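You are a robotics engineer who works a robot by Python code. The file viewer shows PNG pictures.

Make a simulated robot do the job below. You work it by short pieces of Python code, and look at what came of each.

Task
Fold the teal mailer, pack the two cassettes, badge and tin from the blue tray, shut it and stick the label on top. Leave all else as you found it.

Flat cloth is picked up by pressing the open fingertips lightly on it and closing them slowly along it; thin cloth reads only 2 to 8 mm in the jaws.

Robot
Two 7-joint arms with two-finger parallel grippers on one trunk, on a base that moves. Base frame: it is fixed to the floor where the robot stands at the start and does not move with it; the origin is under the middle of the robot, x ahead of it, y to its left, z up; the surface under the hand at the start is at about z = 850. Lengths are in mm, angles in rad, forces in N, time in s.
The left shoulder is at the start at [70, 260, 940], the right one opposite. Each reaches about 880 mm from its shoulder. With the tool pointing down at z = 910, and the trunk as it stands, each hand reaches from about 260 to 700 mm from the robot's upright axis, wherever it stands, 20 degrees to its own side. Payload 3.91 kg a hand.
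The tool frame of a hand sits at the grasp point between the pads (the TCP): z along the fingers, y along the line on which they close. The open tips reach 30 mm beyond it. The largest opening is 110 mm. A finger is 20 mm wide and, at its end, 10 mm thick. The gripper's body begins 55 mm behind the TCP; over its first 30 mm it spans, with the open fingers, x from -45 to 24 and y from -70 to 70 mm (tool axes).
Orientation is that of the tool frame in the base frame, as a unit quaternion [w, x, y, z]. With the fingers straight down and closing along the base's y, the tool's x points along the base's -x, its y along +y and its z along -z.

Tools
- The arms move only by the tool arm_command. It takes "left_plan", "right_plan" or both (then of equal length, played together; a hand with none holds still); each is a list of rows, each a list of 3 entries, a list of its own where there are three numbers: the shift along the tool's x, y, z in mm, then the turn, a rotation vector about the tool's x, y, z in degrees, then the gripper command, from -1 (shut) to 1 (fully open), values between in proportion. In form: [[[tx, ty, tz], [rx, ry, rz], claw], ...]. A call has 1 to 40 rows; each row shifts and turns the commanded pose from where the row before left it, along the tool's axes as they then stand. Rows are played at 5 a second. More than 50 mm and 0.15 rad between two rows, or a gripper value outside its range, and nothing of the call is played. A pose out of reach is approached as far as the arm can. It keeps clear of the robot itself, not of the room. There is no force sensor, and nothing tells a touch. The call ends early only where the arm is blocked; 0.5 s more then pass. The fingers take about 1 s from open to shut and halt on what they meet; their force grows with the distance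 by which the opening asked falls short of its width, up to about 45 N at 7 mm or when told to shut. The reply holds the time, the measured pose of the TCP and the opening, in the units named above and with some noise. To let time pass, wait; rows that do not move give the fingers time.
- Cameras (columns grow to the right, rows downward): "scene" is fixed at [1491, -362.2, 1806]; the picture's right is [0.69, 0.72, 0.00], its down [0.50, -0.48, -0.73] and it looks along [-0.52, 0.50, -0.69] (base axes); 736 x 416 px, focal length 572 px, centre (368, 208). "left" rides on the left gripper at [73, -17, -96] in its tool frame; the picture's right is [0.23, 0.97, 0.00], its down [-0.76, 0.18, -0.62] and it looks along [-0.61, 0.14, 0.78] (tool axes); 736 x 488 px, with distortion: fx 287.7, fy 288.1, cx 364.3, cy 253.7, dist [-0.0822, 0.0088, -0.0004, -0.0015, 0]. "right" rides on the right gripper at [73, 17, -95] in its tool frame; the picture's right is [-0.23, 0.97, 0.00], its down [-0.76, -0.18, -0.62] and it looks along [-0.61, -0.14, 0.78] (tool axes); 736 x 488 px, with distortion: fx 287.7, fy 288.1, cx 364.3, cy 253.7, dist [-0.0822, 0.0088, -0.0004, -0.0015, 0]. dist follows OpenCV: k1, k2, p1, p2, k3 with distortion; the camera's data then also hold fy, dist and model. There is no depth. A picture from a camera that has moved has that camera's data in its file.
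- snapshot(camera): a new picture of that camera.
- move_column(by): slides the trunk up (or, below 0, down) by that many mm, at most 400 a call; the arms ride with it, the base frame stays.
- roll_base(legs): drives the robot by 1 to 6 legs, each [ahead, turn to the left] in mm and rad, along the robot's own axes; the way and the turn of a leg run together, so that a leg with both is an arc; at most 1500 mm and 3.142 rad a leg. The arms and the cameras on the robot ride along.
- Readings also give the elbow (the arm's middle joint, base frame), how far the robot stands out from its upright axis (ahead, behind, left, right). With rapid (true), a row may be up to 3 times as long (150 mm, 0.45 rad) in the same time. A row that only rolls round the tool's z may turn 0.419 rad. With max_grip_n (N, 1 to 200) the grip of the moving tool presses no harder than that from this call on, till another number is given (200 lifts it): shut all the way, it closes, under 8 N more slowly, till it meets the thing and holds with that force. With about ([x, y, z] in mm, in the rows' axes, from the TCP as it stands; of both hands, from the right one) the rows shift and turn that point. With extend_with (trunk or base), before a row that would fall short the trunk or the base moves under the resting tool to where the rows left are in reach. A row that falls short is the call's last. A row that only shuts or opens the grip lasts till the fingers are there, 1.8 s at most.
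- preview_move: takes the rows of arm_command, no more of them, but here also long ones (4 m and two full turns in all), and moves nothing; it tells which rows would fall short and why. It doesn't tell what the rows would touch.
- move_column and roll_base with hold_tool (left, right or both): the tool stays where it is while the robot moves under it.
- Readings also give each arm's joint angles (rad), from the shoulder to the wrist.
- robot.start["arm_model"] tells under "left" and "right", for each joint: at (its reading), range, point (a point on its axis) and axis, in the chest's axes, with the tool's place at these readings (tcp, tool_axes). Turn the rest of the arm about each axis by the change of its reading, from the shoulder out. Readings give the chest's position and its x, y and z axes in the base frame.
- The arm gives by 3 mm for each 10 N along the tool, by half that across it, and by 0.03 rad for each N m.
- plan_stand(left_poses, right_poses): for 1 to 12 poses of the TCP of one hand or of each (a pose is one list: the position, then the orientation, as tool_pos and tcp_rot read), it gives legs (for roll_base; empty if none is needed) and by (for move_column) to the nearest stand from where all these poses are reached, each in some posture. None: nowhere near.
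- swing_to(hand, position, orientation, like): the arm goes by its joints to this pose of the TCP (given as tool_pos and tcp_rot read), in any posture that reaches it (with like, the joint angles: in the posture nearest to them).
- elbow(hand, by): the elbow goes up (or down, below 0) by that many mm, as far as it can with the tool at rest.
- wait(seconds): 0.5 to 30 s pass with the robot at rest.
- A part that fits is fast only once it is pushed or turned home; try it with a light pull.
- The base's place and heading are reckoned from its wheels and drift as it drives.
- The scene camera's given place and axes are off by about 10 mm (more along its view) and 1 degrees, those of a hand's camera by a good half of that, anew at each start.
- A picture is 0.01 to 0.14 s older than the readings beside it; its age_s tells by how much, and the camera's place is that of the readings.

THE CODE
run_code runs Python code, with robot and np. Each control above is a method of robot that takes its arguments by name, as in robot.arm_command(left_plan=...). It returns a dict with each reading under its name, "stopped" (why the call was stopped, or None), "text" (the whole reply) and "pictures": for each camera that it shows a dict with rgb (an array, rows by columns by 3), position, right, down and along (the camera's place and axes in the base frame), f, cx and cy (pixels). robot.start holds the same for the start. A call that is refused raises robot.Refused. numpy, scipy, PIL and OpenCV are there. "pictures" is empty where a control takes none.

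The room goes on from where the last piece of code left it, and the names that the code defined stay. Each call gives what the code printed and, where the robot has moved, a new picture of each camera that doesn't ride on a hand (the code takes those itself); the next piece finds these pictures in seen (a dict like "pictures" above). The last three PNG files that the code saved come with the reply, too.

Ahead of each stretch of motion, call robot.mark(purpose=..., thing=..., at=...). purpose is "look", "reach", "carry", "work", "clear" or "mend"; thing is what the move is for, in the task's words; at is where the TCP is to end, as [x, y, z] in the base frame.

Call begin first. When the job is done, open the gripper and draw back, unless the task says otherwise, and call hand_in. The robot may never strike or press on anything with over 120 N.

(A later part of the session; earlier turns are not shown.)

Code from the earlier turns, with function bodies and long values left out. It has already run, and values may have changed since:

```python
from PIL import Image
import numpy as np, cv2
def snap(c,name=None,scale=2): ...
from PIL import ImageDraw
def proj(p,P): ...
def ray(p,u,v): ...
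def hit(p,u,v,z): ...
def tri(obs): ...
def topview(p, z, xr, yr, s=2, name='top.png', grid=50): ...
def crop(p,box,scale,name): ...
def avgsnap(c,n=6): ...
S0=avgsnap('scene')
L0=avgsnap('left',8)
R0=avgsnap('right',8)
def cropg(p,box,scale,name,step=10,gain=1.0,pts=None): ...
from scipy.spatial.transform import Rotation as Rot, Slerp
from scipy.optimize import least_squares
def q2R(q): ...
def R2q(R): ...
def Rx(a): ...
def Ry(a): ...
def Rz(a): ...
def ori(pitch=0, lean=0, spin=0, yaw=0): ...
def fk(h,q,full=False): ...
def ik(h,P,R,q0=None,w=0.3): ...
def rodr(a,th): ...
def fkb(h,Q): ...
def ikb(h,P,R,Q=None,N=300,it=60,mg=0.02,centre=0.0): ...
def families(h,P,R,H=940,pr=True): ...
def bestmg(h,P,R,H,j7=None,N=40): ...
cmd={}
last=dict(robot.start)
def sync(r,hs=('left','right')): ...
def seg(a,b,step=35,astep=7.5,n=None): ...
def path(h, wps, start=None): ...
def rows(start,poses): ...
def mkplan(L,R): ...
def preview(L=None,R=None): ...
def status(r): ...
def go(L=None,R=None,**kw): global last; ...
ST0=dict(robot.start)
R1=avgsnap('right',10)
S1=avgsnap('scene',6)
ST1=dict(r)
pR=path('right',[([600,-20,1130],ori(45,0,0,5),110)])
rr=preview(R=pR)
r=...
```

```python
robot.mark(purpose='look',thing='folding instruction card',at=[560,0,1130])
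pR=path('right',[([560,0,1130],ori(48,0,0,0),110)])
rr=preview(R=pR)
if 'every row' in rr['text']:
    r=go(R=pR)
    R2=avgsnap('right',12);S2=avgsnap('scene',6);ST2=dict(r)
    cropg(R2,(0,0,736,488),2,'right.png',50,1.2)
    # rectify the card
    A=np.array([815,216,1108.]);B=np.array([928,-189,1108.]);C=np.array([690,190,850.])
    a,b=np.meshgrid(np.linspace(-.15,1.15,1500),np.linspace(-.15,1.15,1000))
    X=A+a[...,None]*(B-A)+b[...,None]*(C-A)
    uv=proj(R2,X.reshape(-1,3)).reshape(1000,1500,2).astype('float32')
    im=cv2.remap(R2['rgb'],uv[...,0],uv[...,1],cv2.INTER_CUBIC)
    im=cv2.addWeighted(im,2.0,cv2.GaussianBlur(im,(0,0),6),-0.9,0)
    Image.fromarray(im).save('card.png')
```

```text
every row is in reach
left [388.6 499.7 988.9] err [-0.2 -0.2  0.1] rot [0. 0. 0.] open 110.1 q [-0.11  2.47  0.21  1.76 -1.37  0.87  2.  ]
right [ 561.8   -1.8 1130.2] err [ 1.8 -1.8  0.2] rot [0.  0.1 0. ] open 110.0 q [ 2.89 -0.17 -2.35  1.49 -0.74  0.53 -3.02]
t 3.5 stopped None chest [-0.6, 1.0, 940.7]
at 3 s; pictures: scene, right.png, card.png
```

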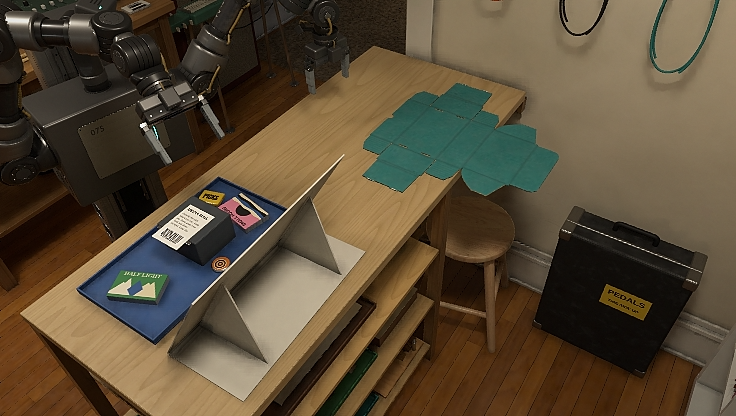

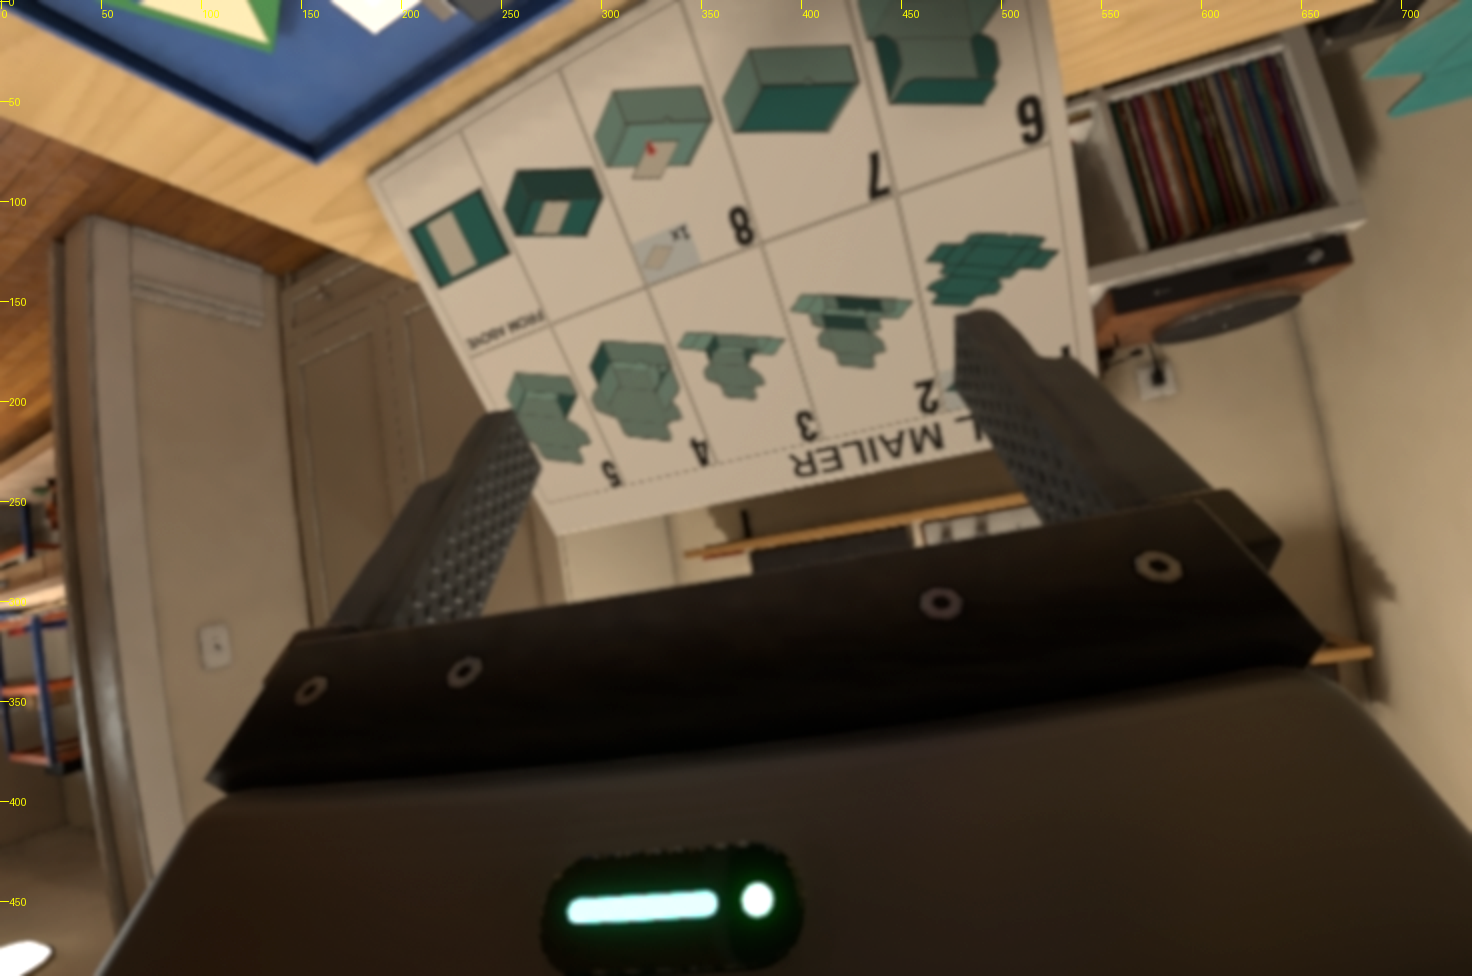

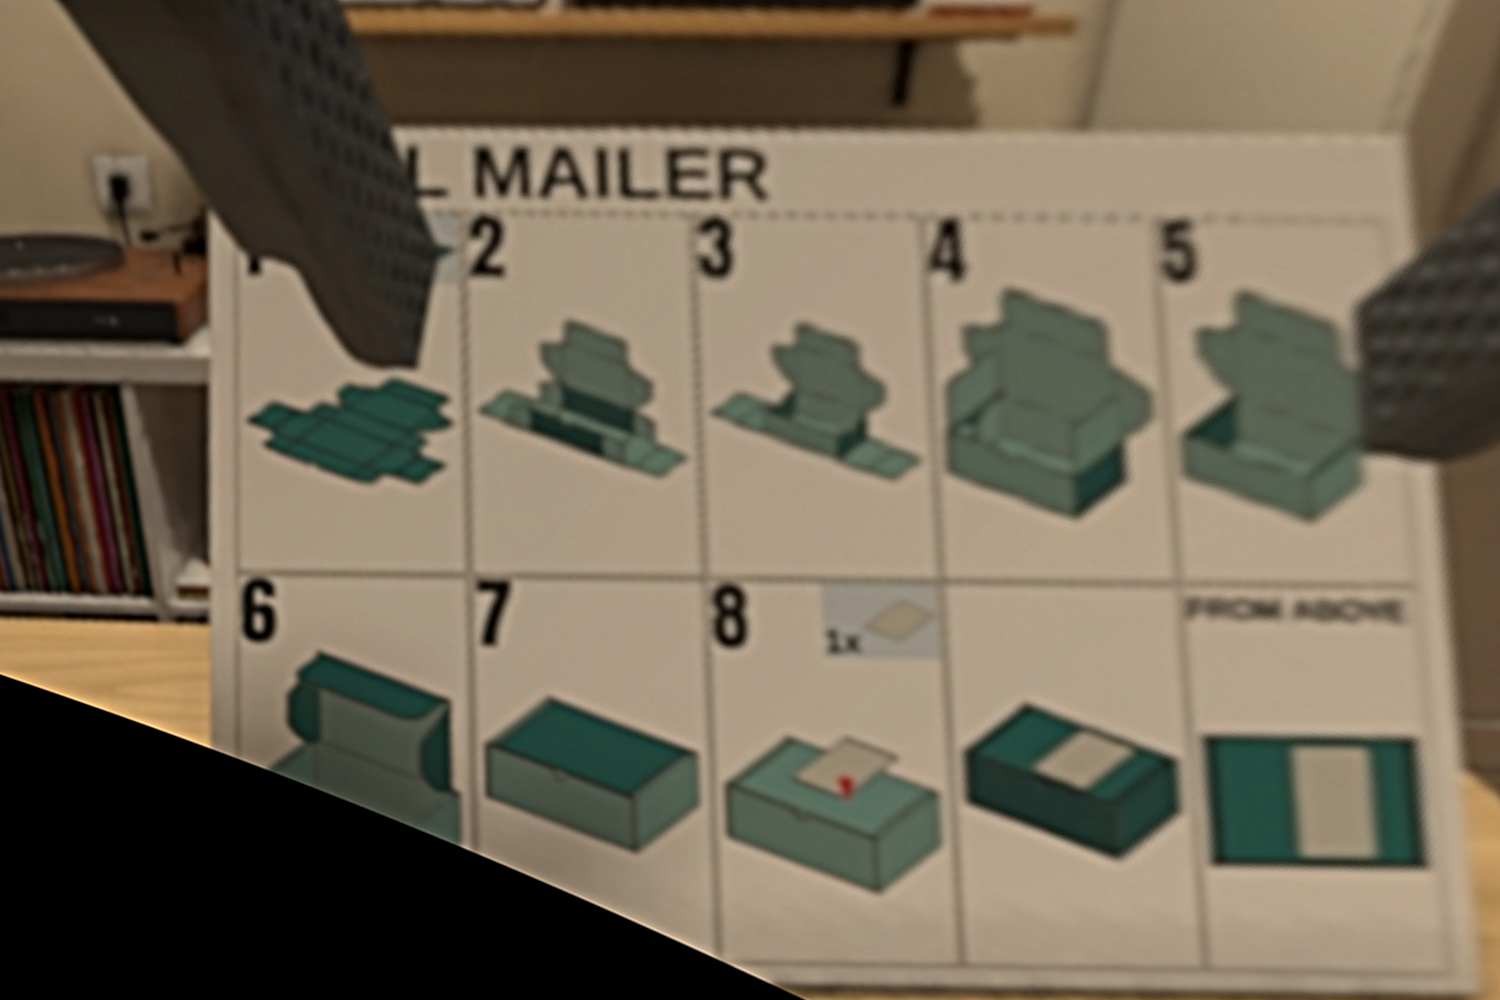

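```python
robot.mark(purpose='reach',thing='teal mailer',at=[540,320,1010])
r=robot.swing_to(hand='left',position=[540,320,1010],orientation=R2q(ori(30)),like=[2.63,0.71,-2.17,1.91,-1.22,0.3,2.71])
print(r['text']);sync(r,['left'])
L3=avgsnap('left',8);S3=avgsnap('scene',6);ST3=dict(r)
cropg(L3,(0,0,736,488),2,'left.png',50,1.0)
```

```text
t: 9.1
left_tool_pos: [539.4, 320.3, 1010.7]
left_tcp_rot: [0.262, 0.0, 0.965, -0.001]
left_opening: 110.1
left_joint angles: [2.616, 0.707, -2.096, 1.862, -1.292, 0.321, 2.669]
left_elbow: [240.4, 486.7, 1197.7]
right_tool_pos: [562.1, -0.3, 1130.5]
right_tcp_rot: [0.407, 0.0, 0.913, 0.0]
right_opening: 110.0
right_joint angles: [2.887, -0.168, -2.344, 1.491, -0.74, 0.531, -3.014]
right_elbow: [180.3, -172.4, 1293.1]
trunk travel left (down, up): [-450.0, 490.0]
robot x, y, heading: [-2.2, -0.5, -0.004]
stands out: [590.0, 284.0, 565.0, 325.0]
chest position: [-0.5, 1.1, 940.9]
chest axes: [[1.0, 0.0, 0.0001], [0.0, 1.0, -0.0002], [-0.0001, 0.0002, 1.0]]
at 9 s; pictures: scene, left.png
```

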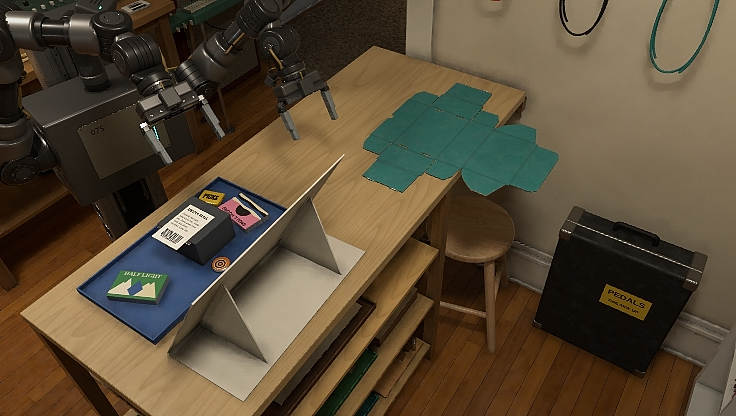

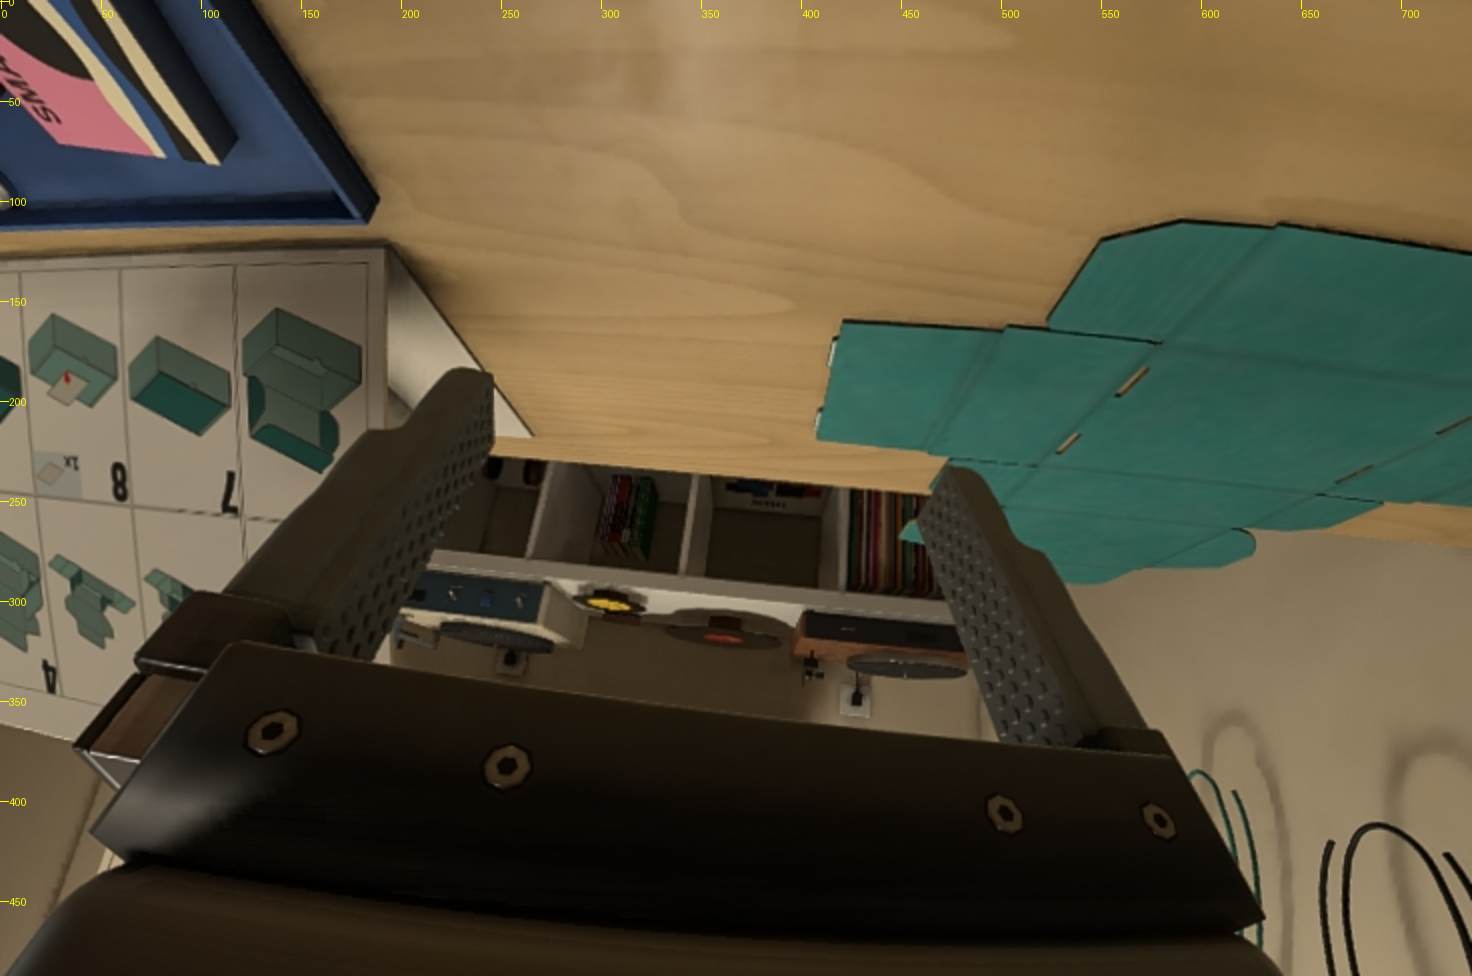

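```python
def c_(box,s): return lambda X,Y:(X/s+box[0]-.5,Y/s+box[1]-.5)
sc=c_((350,70),6);l1=c_((220,255),7);l2=c_((430,255),7);x2=c_((0,0),2)
def fingertips(st,h,op=None):
    P=np.array(st[h+'_tool_pos']);R=q2R(st[h+'_tcp_rot']);o=(op or st[h+'_opening'])/2
    return [P+R@[x,s*(o+y),30] for s in(-1,1) for x in(-10,10) for y in (0,10)]
I=Image.new('RGB',(1500,1000))
def tile(p,c,w,s,pts=None,gain=1.3):
    box=(int(c[0])-w,int(c[1])-w,int(c[0])+w,int(c[1])+w);cropg(p,box,s,'/tmp/t.png',10,gain,pts);return Image.open('/tmp/t.png').copy()
k=0
for S,st,h in [(S0,ST0,'left'),(S0,ST0,'right'),(S1,ST1,'right'),(S2,ST2,'right'),(S3,ST3,'left')]:
    uv=proj(S,fingertips(st,h));I.paste(tile(S,uv.mean(0),41,6,uv,1.6),(500*(k%3),500*(k//3)));k+=1
I.save('c1.png')
I=Image.new('RGB',(1200,1200));k=0
for S,st,h in [(L3,ST3,'left'),(R2,ST2,'right')]:
    uv=proj(S,fingertips(st,h))
    for j in (0,4): I.paste(tile(S,uv[j:j+4].mean(0),37,8,uv,1.6),(600*(k%2),600*(k//2)));k+=1
I.save('c2.png')
cropg(S0,(65,165,300,355),6,'c3.png',10,1.2)
```

```text
at 9 s; pictures: t.png, c2.png, c3.png
```

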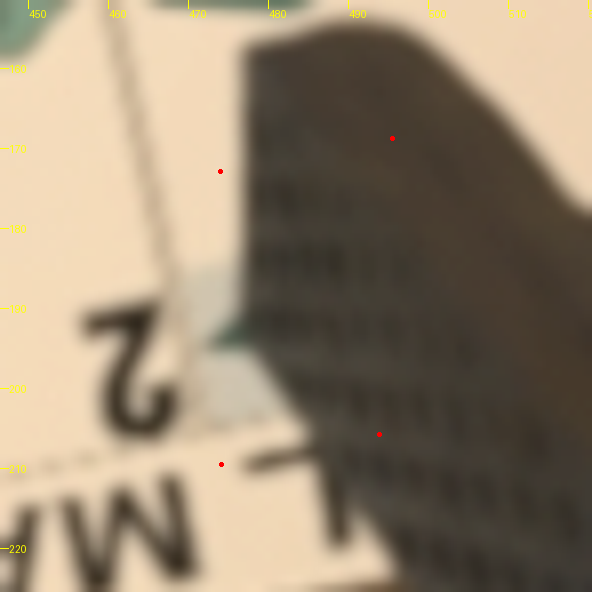

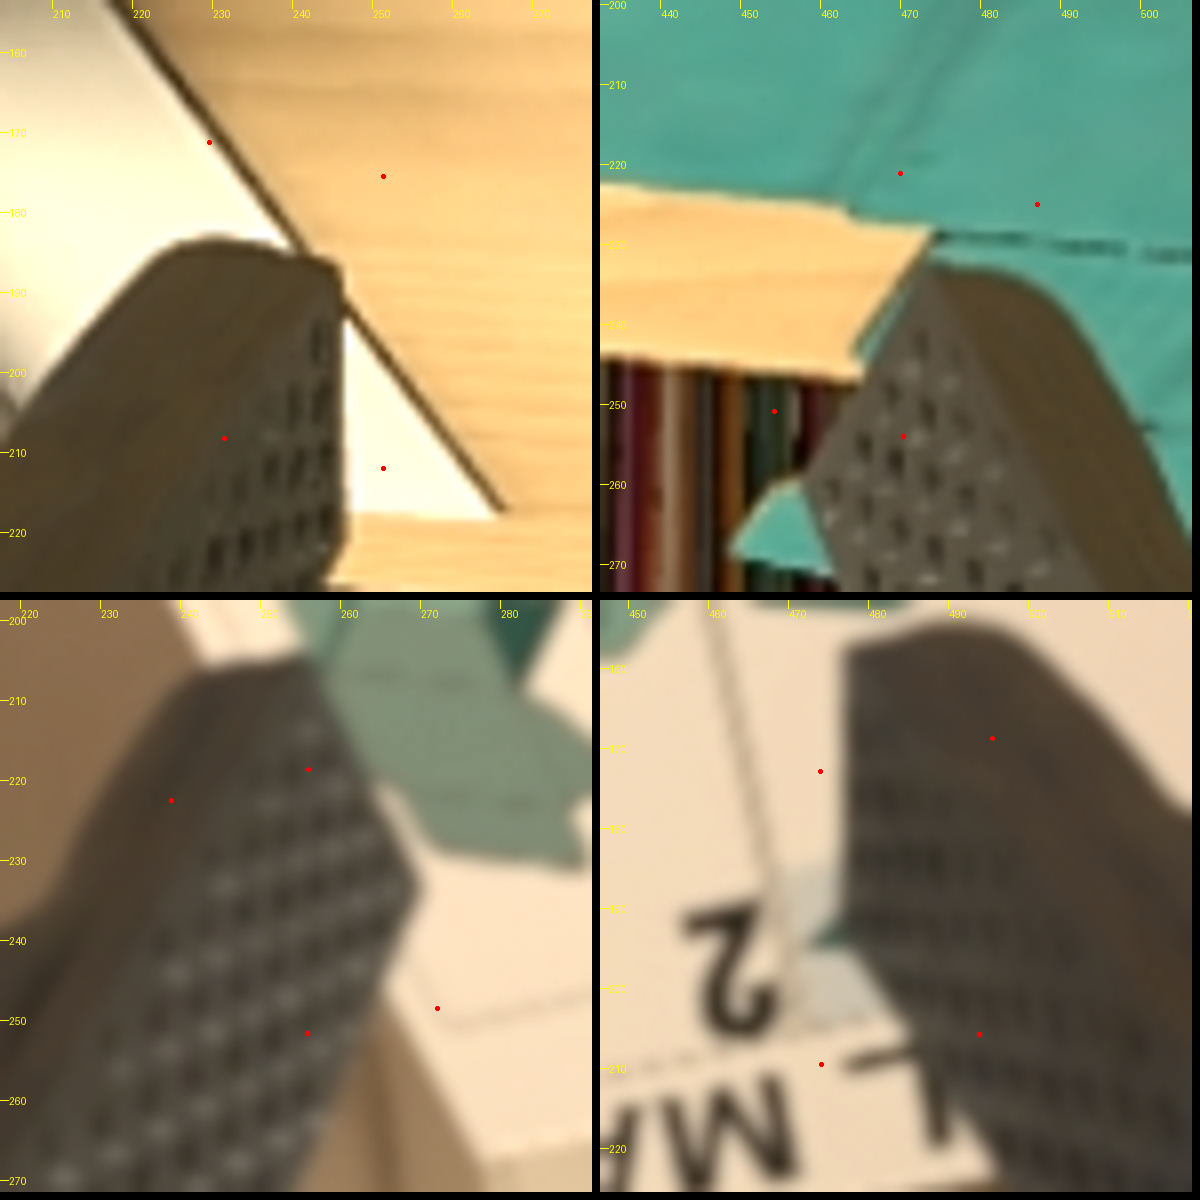

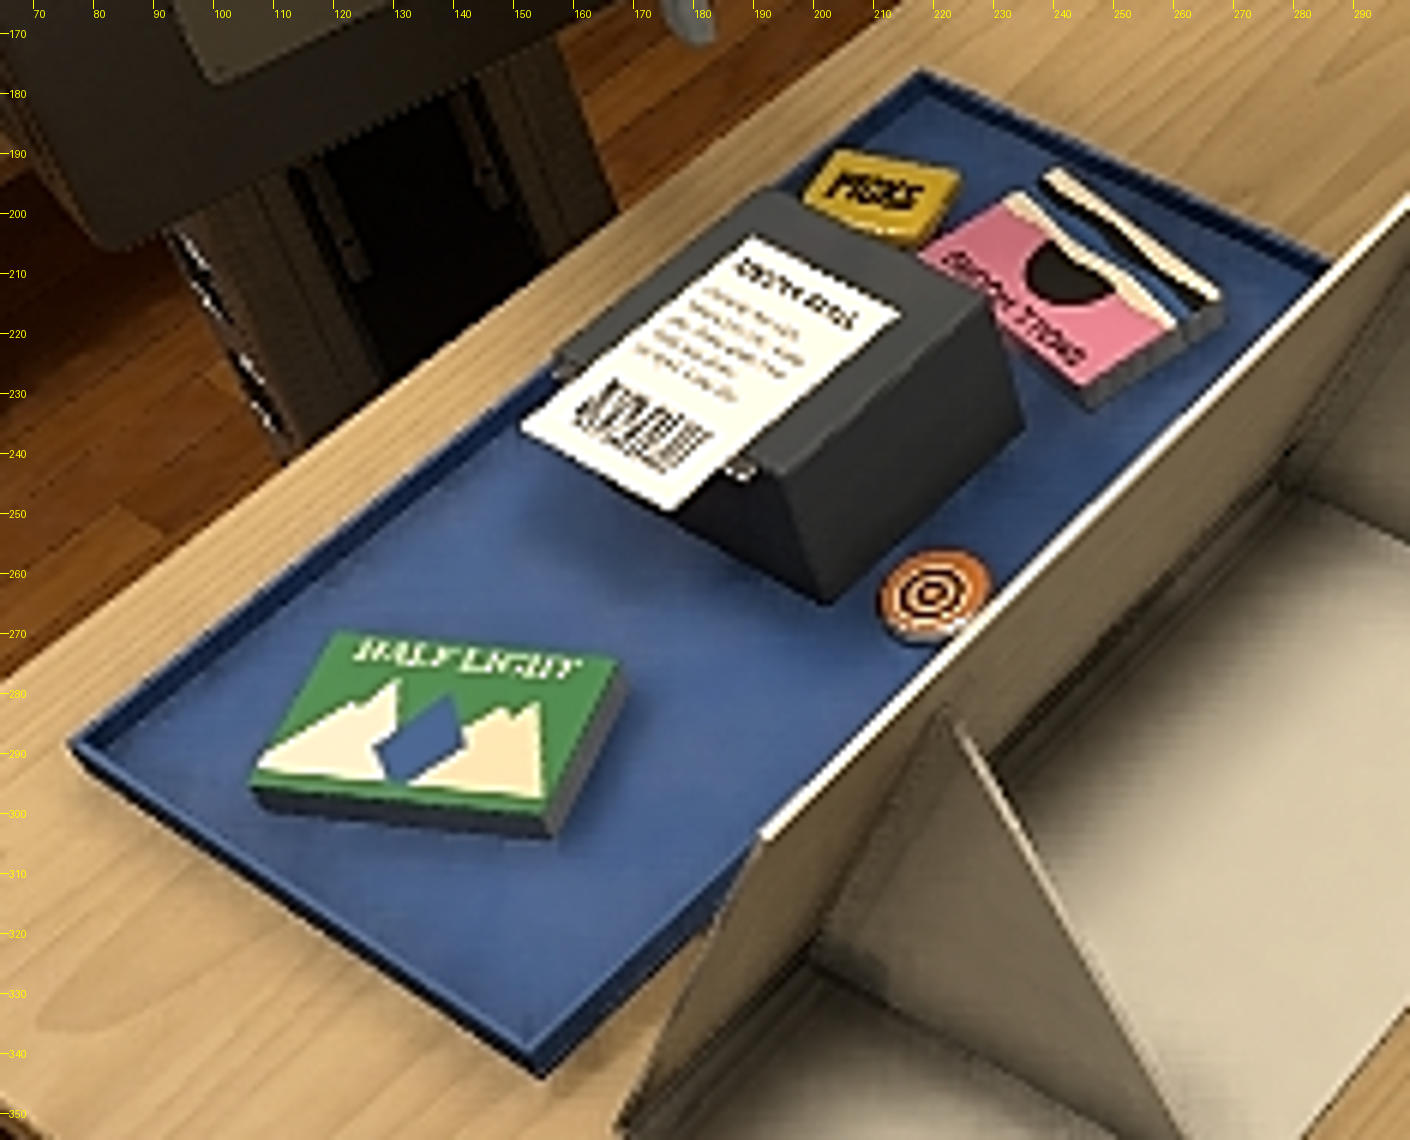

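View /workdir/runs/start0/c1.png

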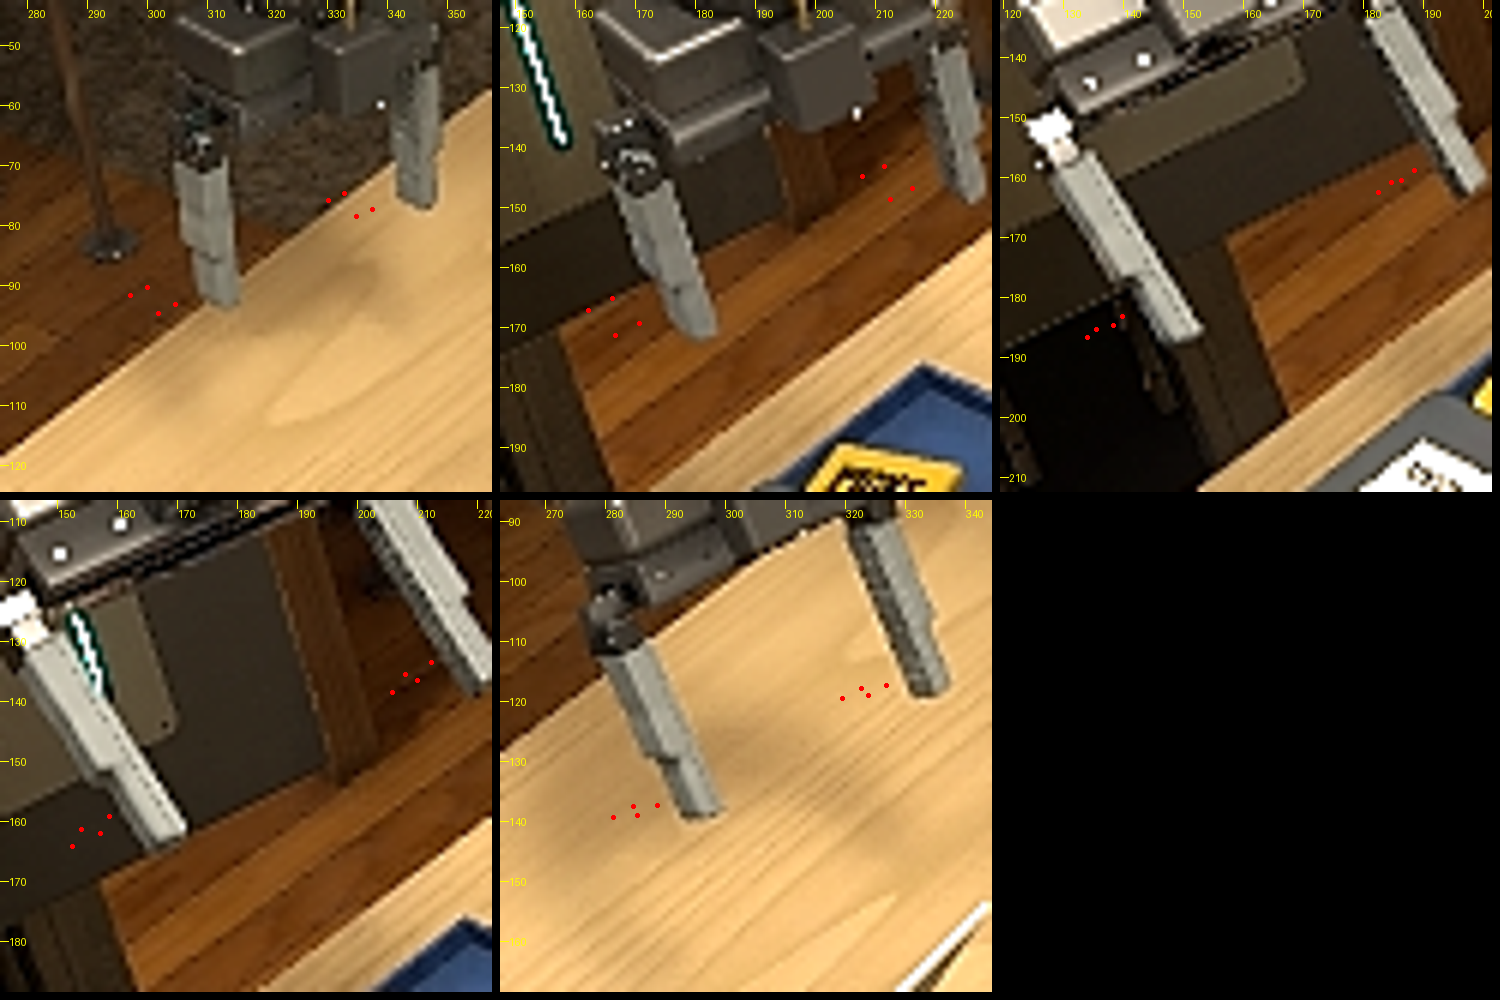

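```python
s3=c_((65,165),6)
PIC={'S':('scene',S0,0),'L0':('left',L0,0),'L3':('left',L3,0),'R0':('right',R0,0),'R1':('right',R1,0),'R2':('right',R2,0)}
OBS={ # name: (on blank top?, {pic:(u,v)})
'P1':(1,{'L0':l1(82,503),'L3':x2(843,323),'S':sc(76,633),'R0':x2(1308,478)}),
'P2':(1,{'L0':l1(540,270),'L3':x2(1101,241),'S':sc(79,470)}),
'P3':(1,{'L0':l1(680,214),'L3':x2(1182,223),'S':sc(86,428)}),
'P4':(1,{'L0':l1(912,487),'L3':x2(1160,343),'S':sc(250,440)}),
'P5':(1,{'L0':l1(950,592),'L3':x2(1132,382),'S':sc(320,456)}),
'P6':(1,{'L3':x2(1069,444),'S':sc(452,506)}),
'P7':(1,{'L0':l2(420,770),'L3':x2(1456,425),'S':sc(535,241)}),
'P8':(1,{'L3':x2(1354,475),'S':sc(663,283)}),
'P9':(1,{'L0':l2(1331,468),'S':sc(642,77)}),
'P10':(1,{'L0':l2(1043,253),'S':sc(445,126)}),
'P11':(1,{'L3':x2(817,439),'S':sc(316,733),'R0':x2(1288,594)}),
'trayFL':(0,{'S':s3(921,69),'R0':x2(823,95)}),
'trayFR':(0,{'S':s3(68,745),'R0':x2(144,511),'R1':x2(91,313)}),
'trayBR':(0,{'S':s3(538,1052),'R2':x2(317,163)}),
'trayBL':(0,{'L3':x2(368,223),'R1':x2(1064,228)}),
'pinkFL':(0,{'S':s3(1057,166),'R0':x2(863,354),'R1':x2(1061,41)}),
'pinkBL':(0,{'S':s3(1222,295),'R0':x2(886,531),'R1':x2(993,227),'L3':x2(221,165)}),
'pinkBR':(0,{'S':s3(1083,387),'R0':x2(766,555),'R1':x2(860,256),'L3':x2(58,143)}),
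'pinkFR':(0,{'R0':x2(714,388),'R1':x2(863,86)}),
'labFL':(0,{'S':s3(752,235),'R1':x2(712,292),'R0':x2(560,515)}),
'labBL':(0,{'S':s3(902,314),'R1':x2(780,363)}),
'labBR':(0,{'S':s3(670,512),'R1':x2(583,425),'R2':x2(374,36)}),
'labFR':(0,{'S':s3(520,426),'R1':x2(474,383)}),
'gTL':(0,{'S':s3(333,629),'R1':x2(284,293),'R0':x2(281,521)}),
'gBL':(0,{'S':s3(248,786),'R1':x2(275,356),'R0':x2(260,580)}),
'gBR':(0,{'S':s3(545,816),'R2':x2(272,53)}),
'signTR':(0,{'S':s3(762,835),'R2':x2(560,535)}),
}
def tipc(st,h,s): return np.array(st[h+'_tool_pos'])+q2R(st[h+'_tcp_rot'])@[0,s*(st[h+'_opening']/2+5),29.5]
KNOWN=[(tipc(ST0,'left',-1),(311.7,91.6),0),(tipc(ST0,'left',1),(344.8,75.4),0),(tipc(ST0,'right',-1),(179.6,169.6),0),(tipc(ST0,'right',1),(224.8,146.4),0),
(tipc(ST1,'right',-1),(150,186),0),(tipc(ST1,'right',1),(198,161.5),0),(tipc(ST2,'right',-1),(168.6,162.8),0),(tipc(ST2,'right',1),(221.3,136.6),0),(tipc(ST3,'left',-1),(296,138.6),0),(tipc(ST3,'left',1),(334.3,118.3),0)]
FT={'left':(L3,ST3,[(-1,1,246.0,186.5),(-1,-1,246.6,221.3),(1,1,473.3,232.3),(1,-1,458,260)]),'right':(R2,ST2,[(-1,1,255.5,204.5),(-1,-1,270,233.5),(1,1,477,157.3),(1,-1,477,192.5)])}
def corr(p,c):
    q=dict(p);A=np.stack([p['right'],p['down'],p['along']],1);U,_,Vt=np.linalg.svd(A);A=U@Vt
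    q['position']=p['position']+A@c[:3];A=A@Rot.from_rotvec(np.radians(c[3:6])).as_matrix()
    q['right'],q['down'],q['along']=A.T;return q
def odo(p,o):
    # picture of epoch 0 expressed in the later odometry frame
    R=Rz(o[2]);c=np.array([500,400,0]);q=dict(p);q['position']=R@(p['position']-c)+c+[o[0],o[1],0]
    for k in('right','down','along'): q[k]=R@p[k]
    return q
def bundle(pr=True):
    names=list(OBS);X0=np.array([tri([(PIC[k][1],*uv) for k,uv in OBS[n][1].items()])[0] for n in names])
    def cams(x):
        C={'scene':x[:6],'left':x[6:12],'right':x[12:18]}
        return C,{k:(corr(p,C[c]) if e==1 else odo(corr(p,C[c]),x[21:24])) for k,(c,p,e) in PIC.items()}
    def f(x,show=False):
        C,cp=cams(x);X=x[24:].reshape(-1,3);res=[]
        for n,P in zip(names,X):
            rr=[proj(cp[k],P)[0]-uv for k,uv in OBS[n][1].items()]
            res+=[a/(0.4 if k=='S' else 0.7) for a,k in zip(rr,OBS[n][1])]
            if OBS[n][0]: res.append([(P[2]-x[18])/0.5])
            if show: print('%-8s'%n,P.round(1),{k:a.round(1).tolist() for k,a in zip(OBS[n][1],rr)})
        for P,uv,e in KNOWN:
            a=proj(cp['S'] if e==1 else corr(S0,C['scene']),P)[0]-uv;res.append(a/0.6)
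            if show: print('tip',a.round(1))
        for h,(p,st,ls) in FT.items():
            for s,sx,u,v in ls:
                P=np.array(st[h+'_tool_pos'])+q2R(st[h+'_tcp_rot'])@[sx*x[19],s*st[h+'_opening']/2,x[20]]
                a=proj(corr(p,C[h]),P)[0]-[u,v];res.append(a/0.8)
                if show: print(h,a.round(1))
        res+=[x[:3]/[10,10,20],x[3:6]/1,x[6:9]/6,x[9:12]/.7,x[12:15]/6,x[15:18]/.7,[(x[19]-10)/.7,(x[20]-30)/.7],x[21:24]/([15,15,2] if any(e for _,_,e in PIC.values()) else .001)]
        return np.concatenate(res)
    x0=np.r_[np.zeros(18),852,10,30,0,0,0,X0.ravel()]
    s=least_squares(f,x0,loss='soft_l1',f_scale=1.5,x_scale='jac')
    if pr: f(s.x,True)
    print('scene',s.x[:6].round(2),'left',s.x[6:12].round(2),'right',s.x[12:18].round(2),'ztop,w,tip',s.x[18:21].round(2),'odo',s.x[21:24].round(2))
    C,cp=cams(s.x);return C,cp,dict(zip(names,s.x[24:].reshape(-1,3))),s.x
CAL,CP,PT,XB=bundle()
```

```text
P1       [648.7 382.4 852.8] {'L0': [-0.4, 0.0], 'L3': [-0.5, -0.0], 'S': [0.2, -0.0], 'R0': [0.9, -0.1]}
P2       [565.1 461.4 852.8] {'L0': [-0.4, -0.1], 'L3': [0.1, 0.1], 'S': [0.1, -0.4]}
P3       [546.3 482.8 853.2] {'L0': [0.2, -0.1], 'L3': [-0.1, -0.1], 'S': [0.0, 0.1]}
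P4       [605.  531.5 853.2] {'L0': [0.0, -0.4], 'L3': [-0.3, -0.2], 'S': [0.2, -0.3]}
P5       [635.9 544.8 853. ] {'L0': [-0.1, -0.0], 'L3': [-0.0, 0.0], 'S': [0.0, -0.1]}
P6       [703.3 560.3 853.2] {'L3': [-0.1, -0.4], 'S': [0.1, -0.0]}
P7       [592.4 739.3 853.8] {'L0': [12.3, -25.9], 'L3': [-1.2, -0.2], 'S': [-0.0, 0.3]}
P8       [658.2 757.8 853.1] {'L3': [0.0, -0.1], 'S': [0.0, 0.1]}
P9       [529.3 892.1 852.8] {'L0': [0.2, 0.9], 'S': [-0.3, 0.0]}
P10      [489.3 785.3 853. ] {'L0': [0.3, 0.5], 'S': [-0.2, 0.2]}
P11      [764.6 410.5 853.1] {'L3': [0.7, 0.0], 'S': [0.0, -0.5], 'R0': [-2.1, 0.3]}
trayFL   [402.4 106.6 865.4] {'S': [-0.1, 0.0], 'R0': [0.1, 0.0]}
trayFR   [ 503.6 -309.1  864.7] {'S': [0.2, 0.0], 'R0': [0.2, 0.5], 'R1': [-0.4, -0.0]}
trayBR   [ 735.5 -251.   865.1] {'S': [-0.4, -0.0], 'R2': [0.7, -0.3]}
trayBL   [636.3 162.6 866.6] {'L3': [-0.2, 0.6], 'R1': [0.0, -0.9]}
pinkFL   [503.  109.5 872.3] {'S': [-0.1, 0.2], 'R0': [-0.6, 1.0], 'R1': [0.7, -0.3]}
pinkBL   [611.8 114.2 872.2] {'S': [0.0, -0.2], 'R0': [0.0, 0.7], 'R1': [-0.2, -0.7], 'L3': [-0.0, 0.0]}
pinkBR   [614.2  45.  872.2] {'S': [-0.6, -0.3], 'R0': [-0.3, 0.7], 'R1': [0.0, 0.1], 'L3': [0.7, -0.5]}
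pinkFR   [505.3  40.8 871.1] {'R0': [-0.6, 1.1], 'R1': [0.4, -0.5]}
labFL    [515.3 -24.9 930.9] {'S': [-0.4, 0.2], 'R1': [0.5, -0.1], 'R0': [-0.1, 0.1]}
labBL    [592.   -6.6 930.7] {'S': [-0.2, 0.1], 'R1': [0.3, 0.0]}
labBR    [ 618.9 -117.8  930.1] {'S': [-0.2, 0.0], 'R1': [0.4, -0.1], 'R2': [-0.1, 0.0]}
labFR    [ 542.9 -135.3  929.3] {'S': [-0.1, 0.0], 'R1': [0.1, -0.0]}
gTL      [ 526.  -218.   871.1] {'S': [0.1, 0.1], 'R1': [0.1, 0.1], 'R0': [-0.3, -0.1]}
gBL      [ 569.4 -271.7  869.4] {'S': [-0.2, -0.2], 'R1': [-0.5, -0.7], 'R0': [0.9, 1.9]}
gBR      [ 655.8 -203.6  870.9] {'S': [-0.1, -0.0], 'R2': [0.1, -0.0]}
signTR   [ 918.2 -207.  1116.5] {'S': [0.2, -0.0], 'R2': [-0.8, 0.2]}
tip [0.5 0.3]
tip [0.2 0.1]
tip [ 0.3 -0.2]
tip [-0.3  0.2]
tip [1.  0.4]
tip [0.5 0.2]
tip [0.3 0.6]
tip [-0.   0.6]
tip [ 0.7 -0.5]
tip [ 0.3 -0.6]
left [-0.4 -0.1]
left [-0.2 -0.1]
left [0.5 0.3]
left [0.2 0.7]
right [ 0.7 -0.2]
right [ 1.2 -0.4]
right [-1.8 -0.1]
right [-2.  -0.1]
scene [ 3.35 -5.48 -2.32 -0.34 -1.35  0.55] left [ 0.51 -5.    4.8  -0.08 -0.15  0.02] right [-1.7   6.65 -0.51 -0.88  0.54  0.15] ztop,w,tip [853.07   9.34  28.42] odo [-0. -0.  0.]
at 9 s; pictures: none, as the robot has not moved
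```

```python
OBS['P8'][1]['L0']=OBS['P7'][1].pop('L0')
CAL,CP,PT,XB=bundle(False)
d=PT['P9']-PT['P1'];th=np.arctan2(-d[0],d[1]);print('blank yaw',np.degrees(th),np.linalg.norm(d))
nn=np.array([np.cos(th),np.sin(th),0]);tt=np.array([-np.sin(th),np.cos(th),0])
for n,P in PT.items(): print(n,round(P@nn,1),round(P@tt,1),round(P[2],1))
for nm,u,v in [('FLcorner',375,46),('FRcorner',20,312.5),('BLcorner',525,92)]:
    P=hit(CP['S'],u,v,851);print(nm,round(P@nn),round(P@tt))
def planeview(p,O,ea,eb,ar,br,s,name,grid=20,lines=None,gain=1.0):
    # picture: up = +ea, left = +eb
    xs=np.arange(ar[1],ar[0],-1/s);ys=np.arange(br[1],br[0],-1/s)
    X,Y=np.meshgrid(xs,ys,indexing='ij')
    uv=proj(p,np.array(O)+X.reshape(-1,1)*ea+Y.reshape(-1,1)*eb).reshape(*X.shape,2).astype('float32')
    im=np.clip(cv2.remap(p['rgb'],uv[...,0],uv[...,1],cv2.INTER_CUBIC)*float(gain),0,255).astype('uint8')
    I=Image.fromarray(im);D=ImageDraw.Draw(I,'RGBA')
    for x in range(int(np.ceil(ar[0]/grid))*grid,int(ar[1]),grid):
        D.line([(0,(ar[1]-x)*s),(I.width,(ar[1]-x)*s)],fill=(255,255,255,35));D.text((2,(ar[1]-x)*s),str(x),fill=(255,255,0))
    for y in range(int(np.ceil(br[0]/grid))*grid,int(br[1]),grid):
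        D.line([((br[1]-y)*s,0),((br[1]-y)*s,I.height)],fill=(255,255,255,35));D.text(((br[1]-y)*s+2,2),str(y),fill=(255,255,0))
    for l in lines or []: D.line([((br[1]-b)*s,(ar[1]-a)*s) for a,b in l],fill=(255,0,0,160))
    I.save(name);return I
fc=(PT['P5']+PT['P6']+PT['P7']+PT['P8'])/4;print('floor centre',fc,fc@nn,fc@tt)
planeview(CP['S'],fc,nn,tt,(-160,360),(-290,290),2.5,'top.png',gain=1.4)
planeview(CP['L3'],fc,nn,tt,(-160,160),(-290,130),3.5,'top2.png',gain=1.4)
```

```text
scene [ 3.09 -5.62 -3.88 -0.34 -1.31  0.51] left [-0.01 -4.82  4.65 -0.04  0.03  0.04] right [-1.74  6.76 -0.56 -0.86  0.56  0.13] ztop,w,tip [852.83   9.33  28.26] odo [-0. -0.  0.]
blank yaw 13.195545385161315 524.8270217122883
P1 719.1 224.8 852.5
P2 655.4 320.9 852.6
P3 642.0 346.0 853.0
P4 710.3 380.2 853.0
P5 743.5 386.2 852.8
P6 812.7 386.2 852.9
P7 745.1 588.2 853.0
P8 813.6 589.1 852.9
P9 719.1 749.6 852.7
P10 655.8 654.3 852.8
P11 838.4 225.9 852.8
trayFL 416.1 12.0 865.3
trayFR 420.0 -416.3 864.5
trayBR 659.1 -412.6 864.9
trayBL 656.9 13.3 866.4
pinkFL 514.8 -8.2 872.1
pinkBL 622.0 -28.3 872.0
pinkBR 608.7 -96.3 872.0
pinkFR 501.4 -75.6 871.0
labFL 496.1 -141.9 930.8
labBL 575.1 -141.6 930.6
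labBR 575.8 -256.2 930.0
labFR 498.0 -255.9 929.2
gTL 462.6 -332.7 871.0
gBL 492.7 -394.9 869.3
gBR 592.2 -348.2 870.7
signTR 846.9 -411.4 1116.5
FLcorner 373 815
FRcorner 361 -515
BLcorner 921 812
floor centre [646.89163852 652.30679394 852.93523474] 778.7169826944121 487.4144091819431
at 9 s; pictures: top.png, top2.png
```

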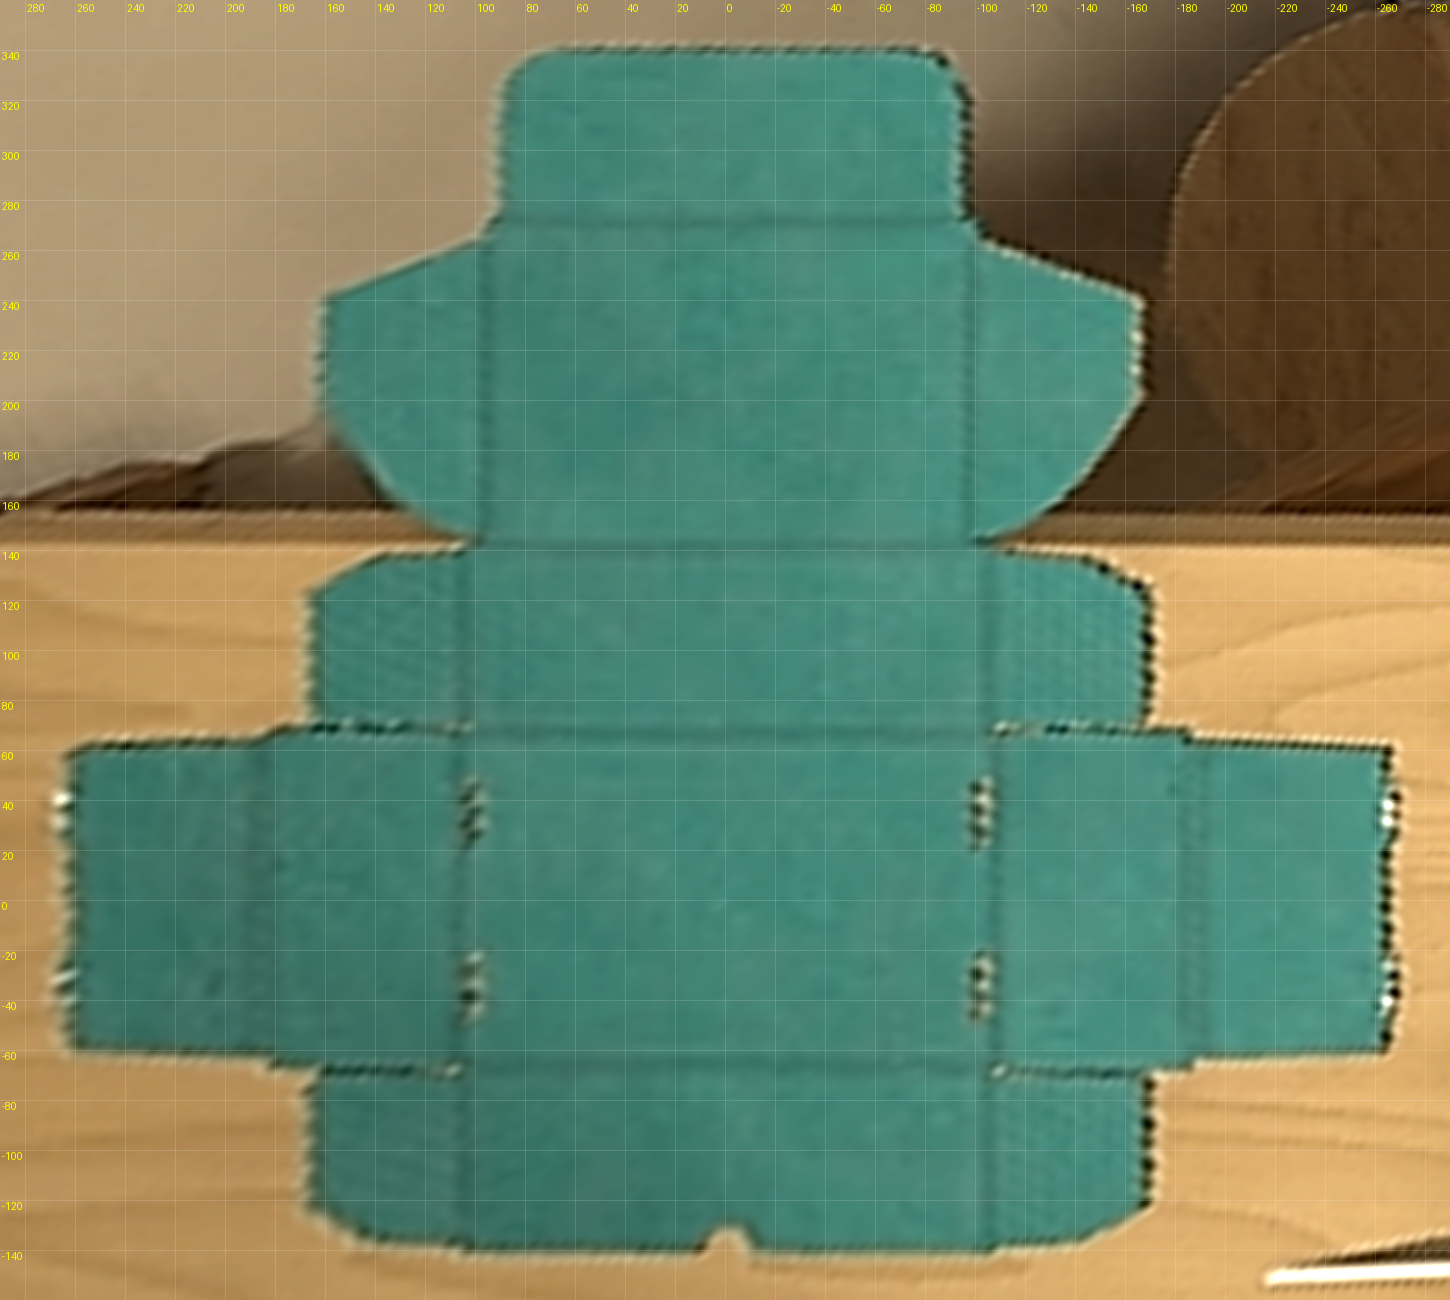

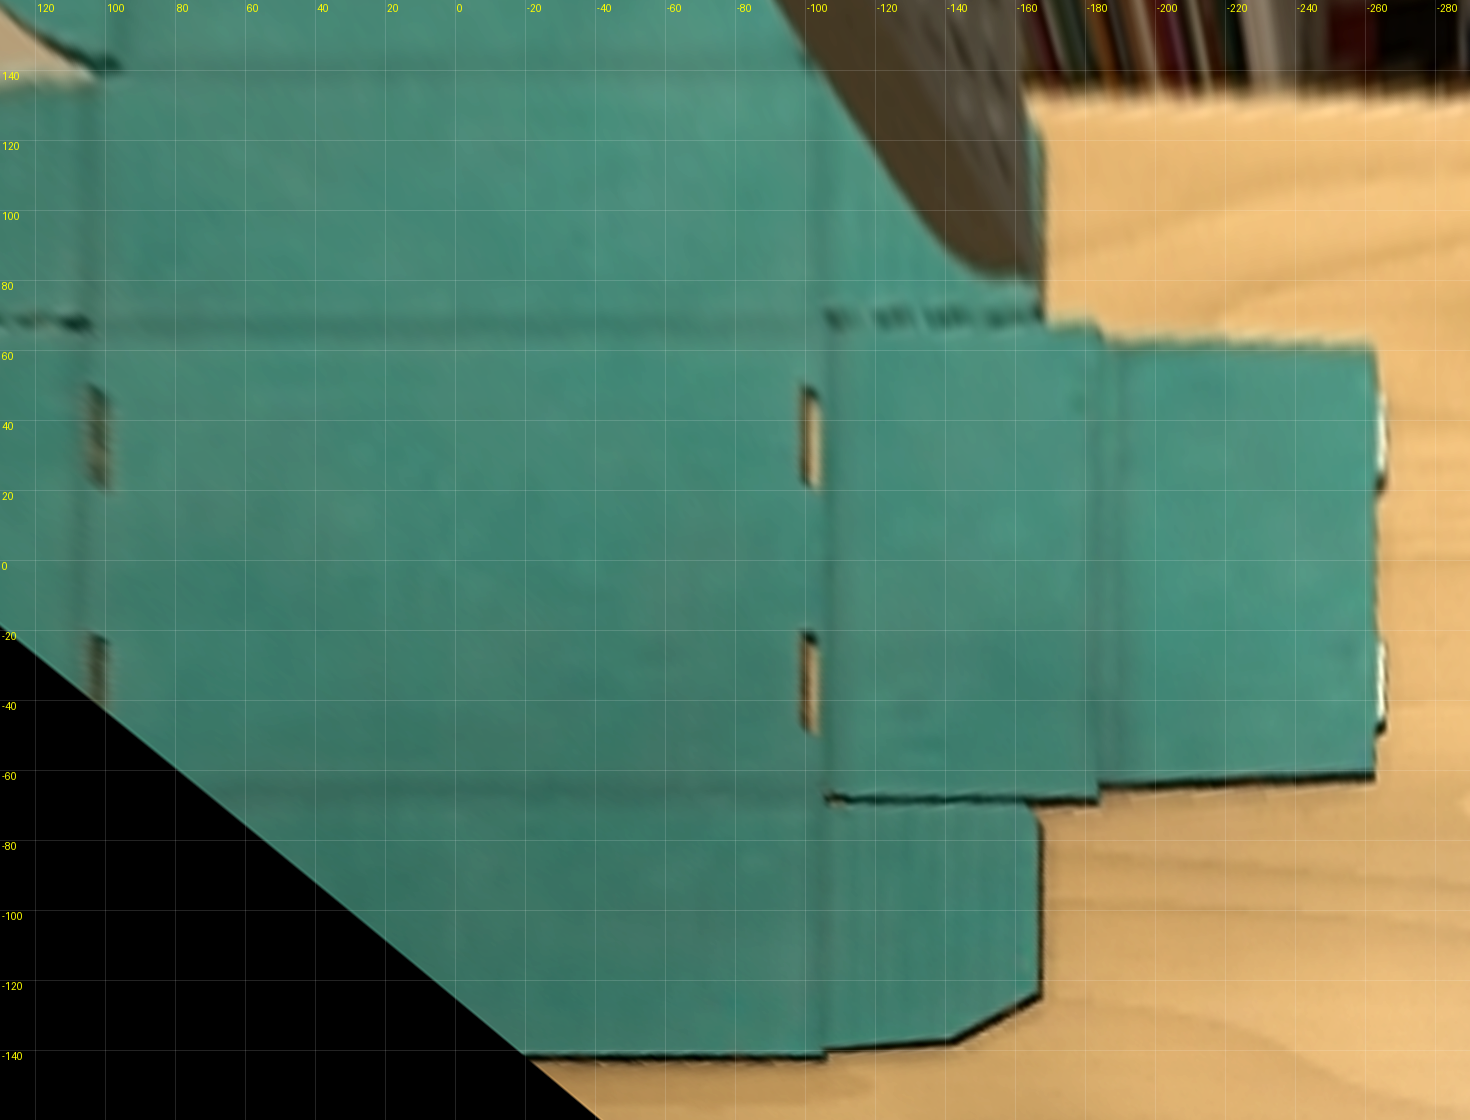

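```python
a1=np.radians(100.4);a2=np.radians(87)
endP=4*nn+285*tt
robot.mark(purpose='reach',thing='teal mailer',at=list((endP+540*nn+320*tt+[0,0,1010]).round()))
r=robot.roll_base(legs=[[-40*a1,a1],[284,0],[40*a2,-a2]])
print(r['text']);sync(r);last=r
L4=avgsnap('left',8);R4=avgsnap('right',8);S4=avgsnap('scene',6);ST4=dict(r)
cropg(L4,(0,0,736,488),2,'left.png',50,1.0)
cropg(R4,(0,0,736,488),2,'right.png',50,1.0)
```

```text
t: 19.2
left_tool_pos: [385.8, 720.2, 1009.3]
left_tcp_rot: [0.257, -0.119, 0.958, 0.031]
left_opening: 110.1
left_joint angles: [2.613, 0.705, -2.093, 1.857, -1.297, 0.325, 2.663]
left_elbow: [54.4, 806.8, 1196.6]
right_tool_pos: [486.0, 414.2, 1130.6]
right_tcp_rot: [0.404, -0.113, 0.906, 0.05]
right_opening: 110.0
right_joint angles: [2.887, -0.166, -2.344, 1.491, -0.74, 0.531, -3.016]
right_elbow: [163.1, 153.7, 1291.3]
trunk travel left (down, up): [-450.0, 490.0]
robot x, y, heading: [-63.1, 278.1, 0.25]
stands out: [591.0, 284.0, 565.0, 325.0]
chest position: [-57.8, 278.2, 940.1]
chest axes: [[0.9696, 0.2446, -0.0003], [-0.2446, 0.9696, -0.0004], [0.0002, 0.0005, 1.0]]
at 19 s; pictures: scene, left.png, right.png
```

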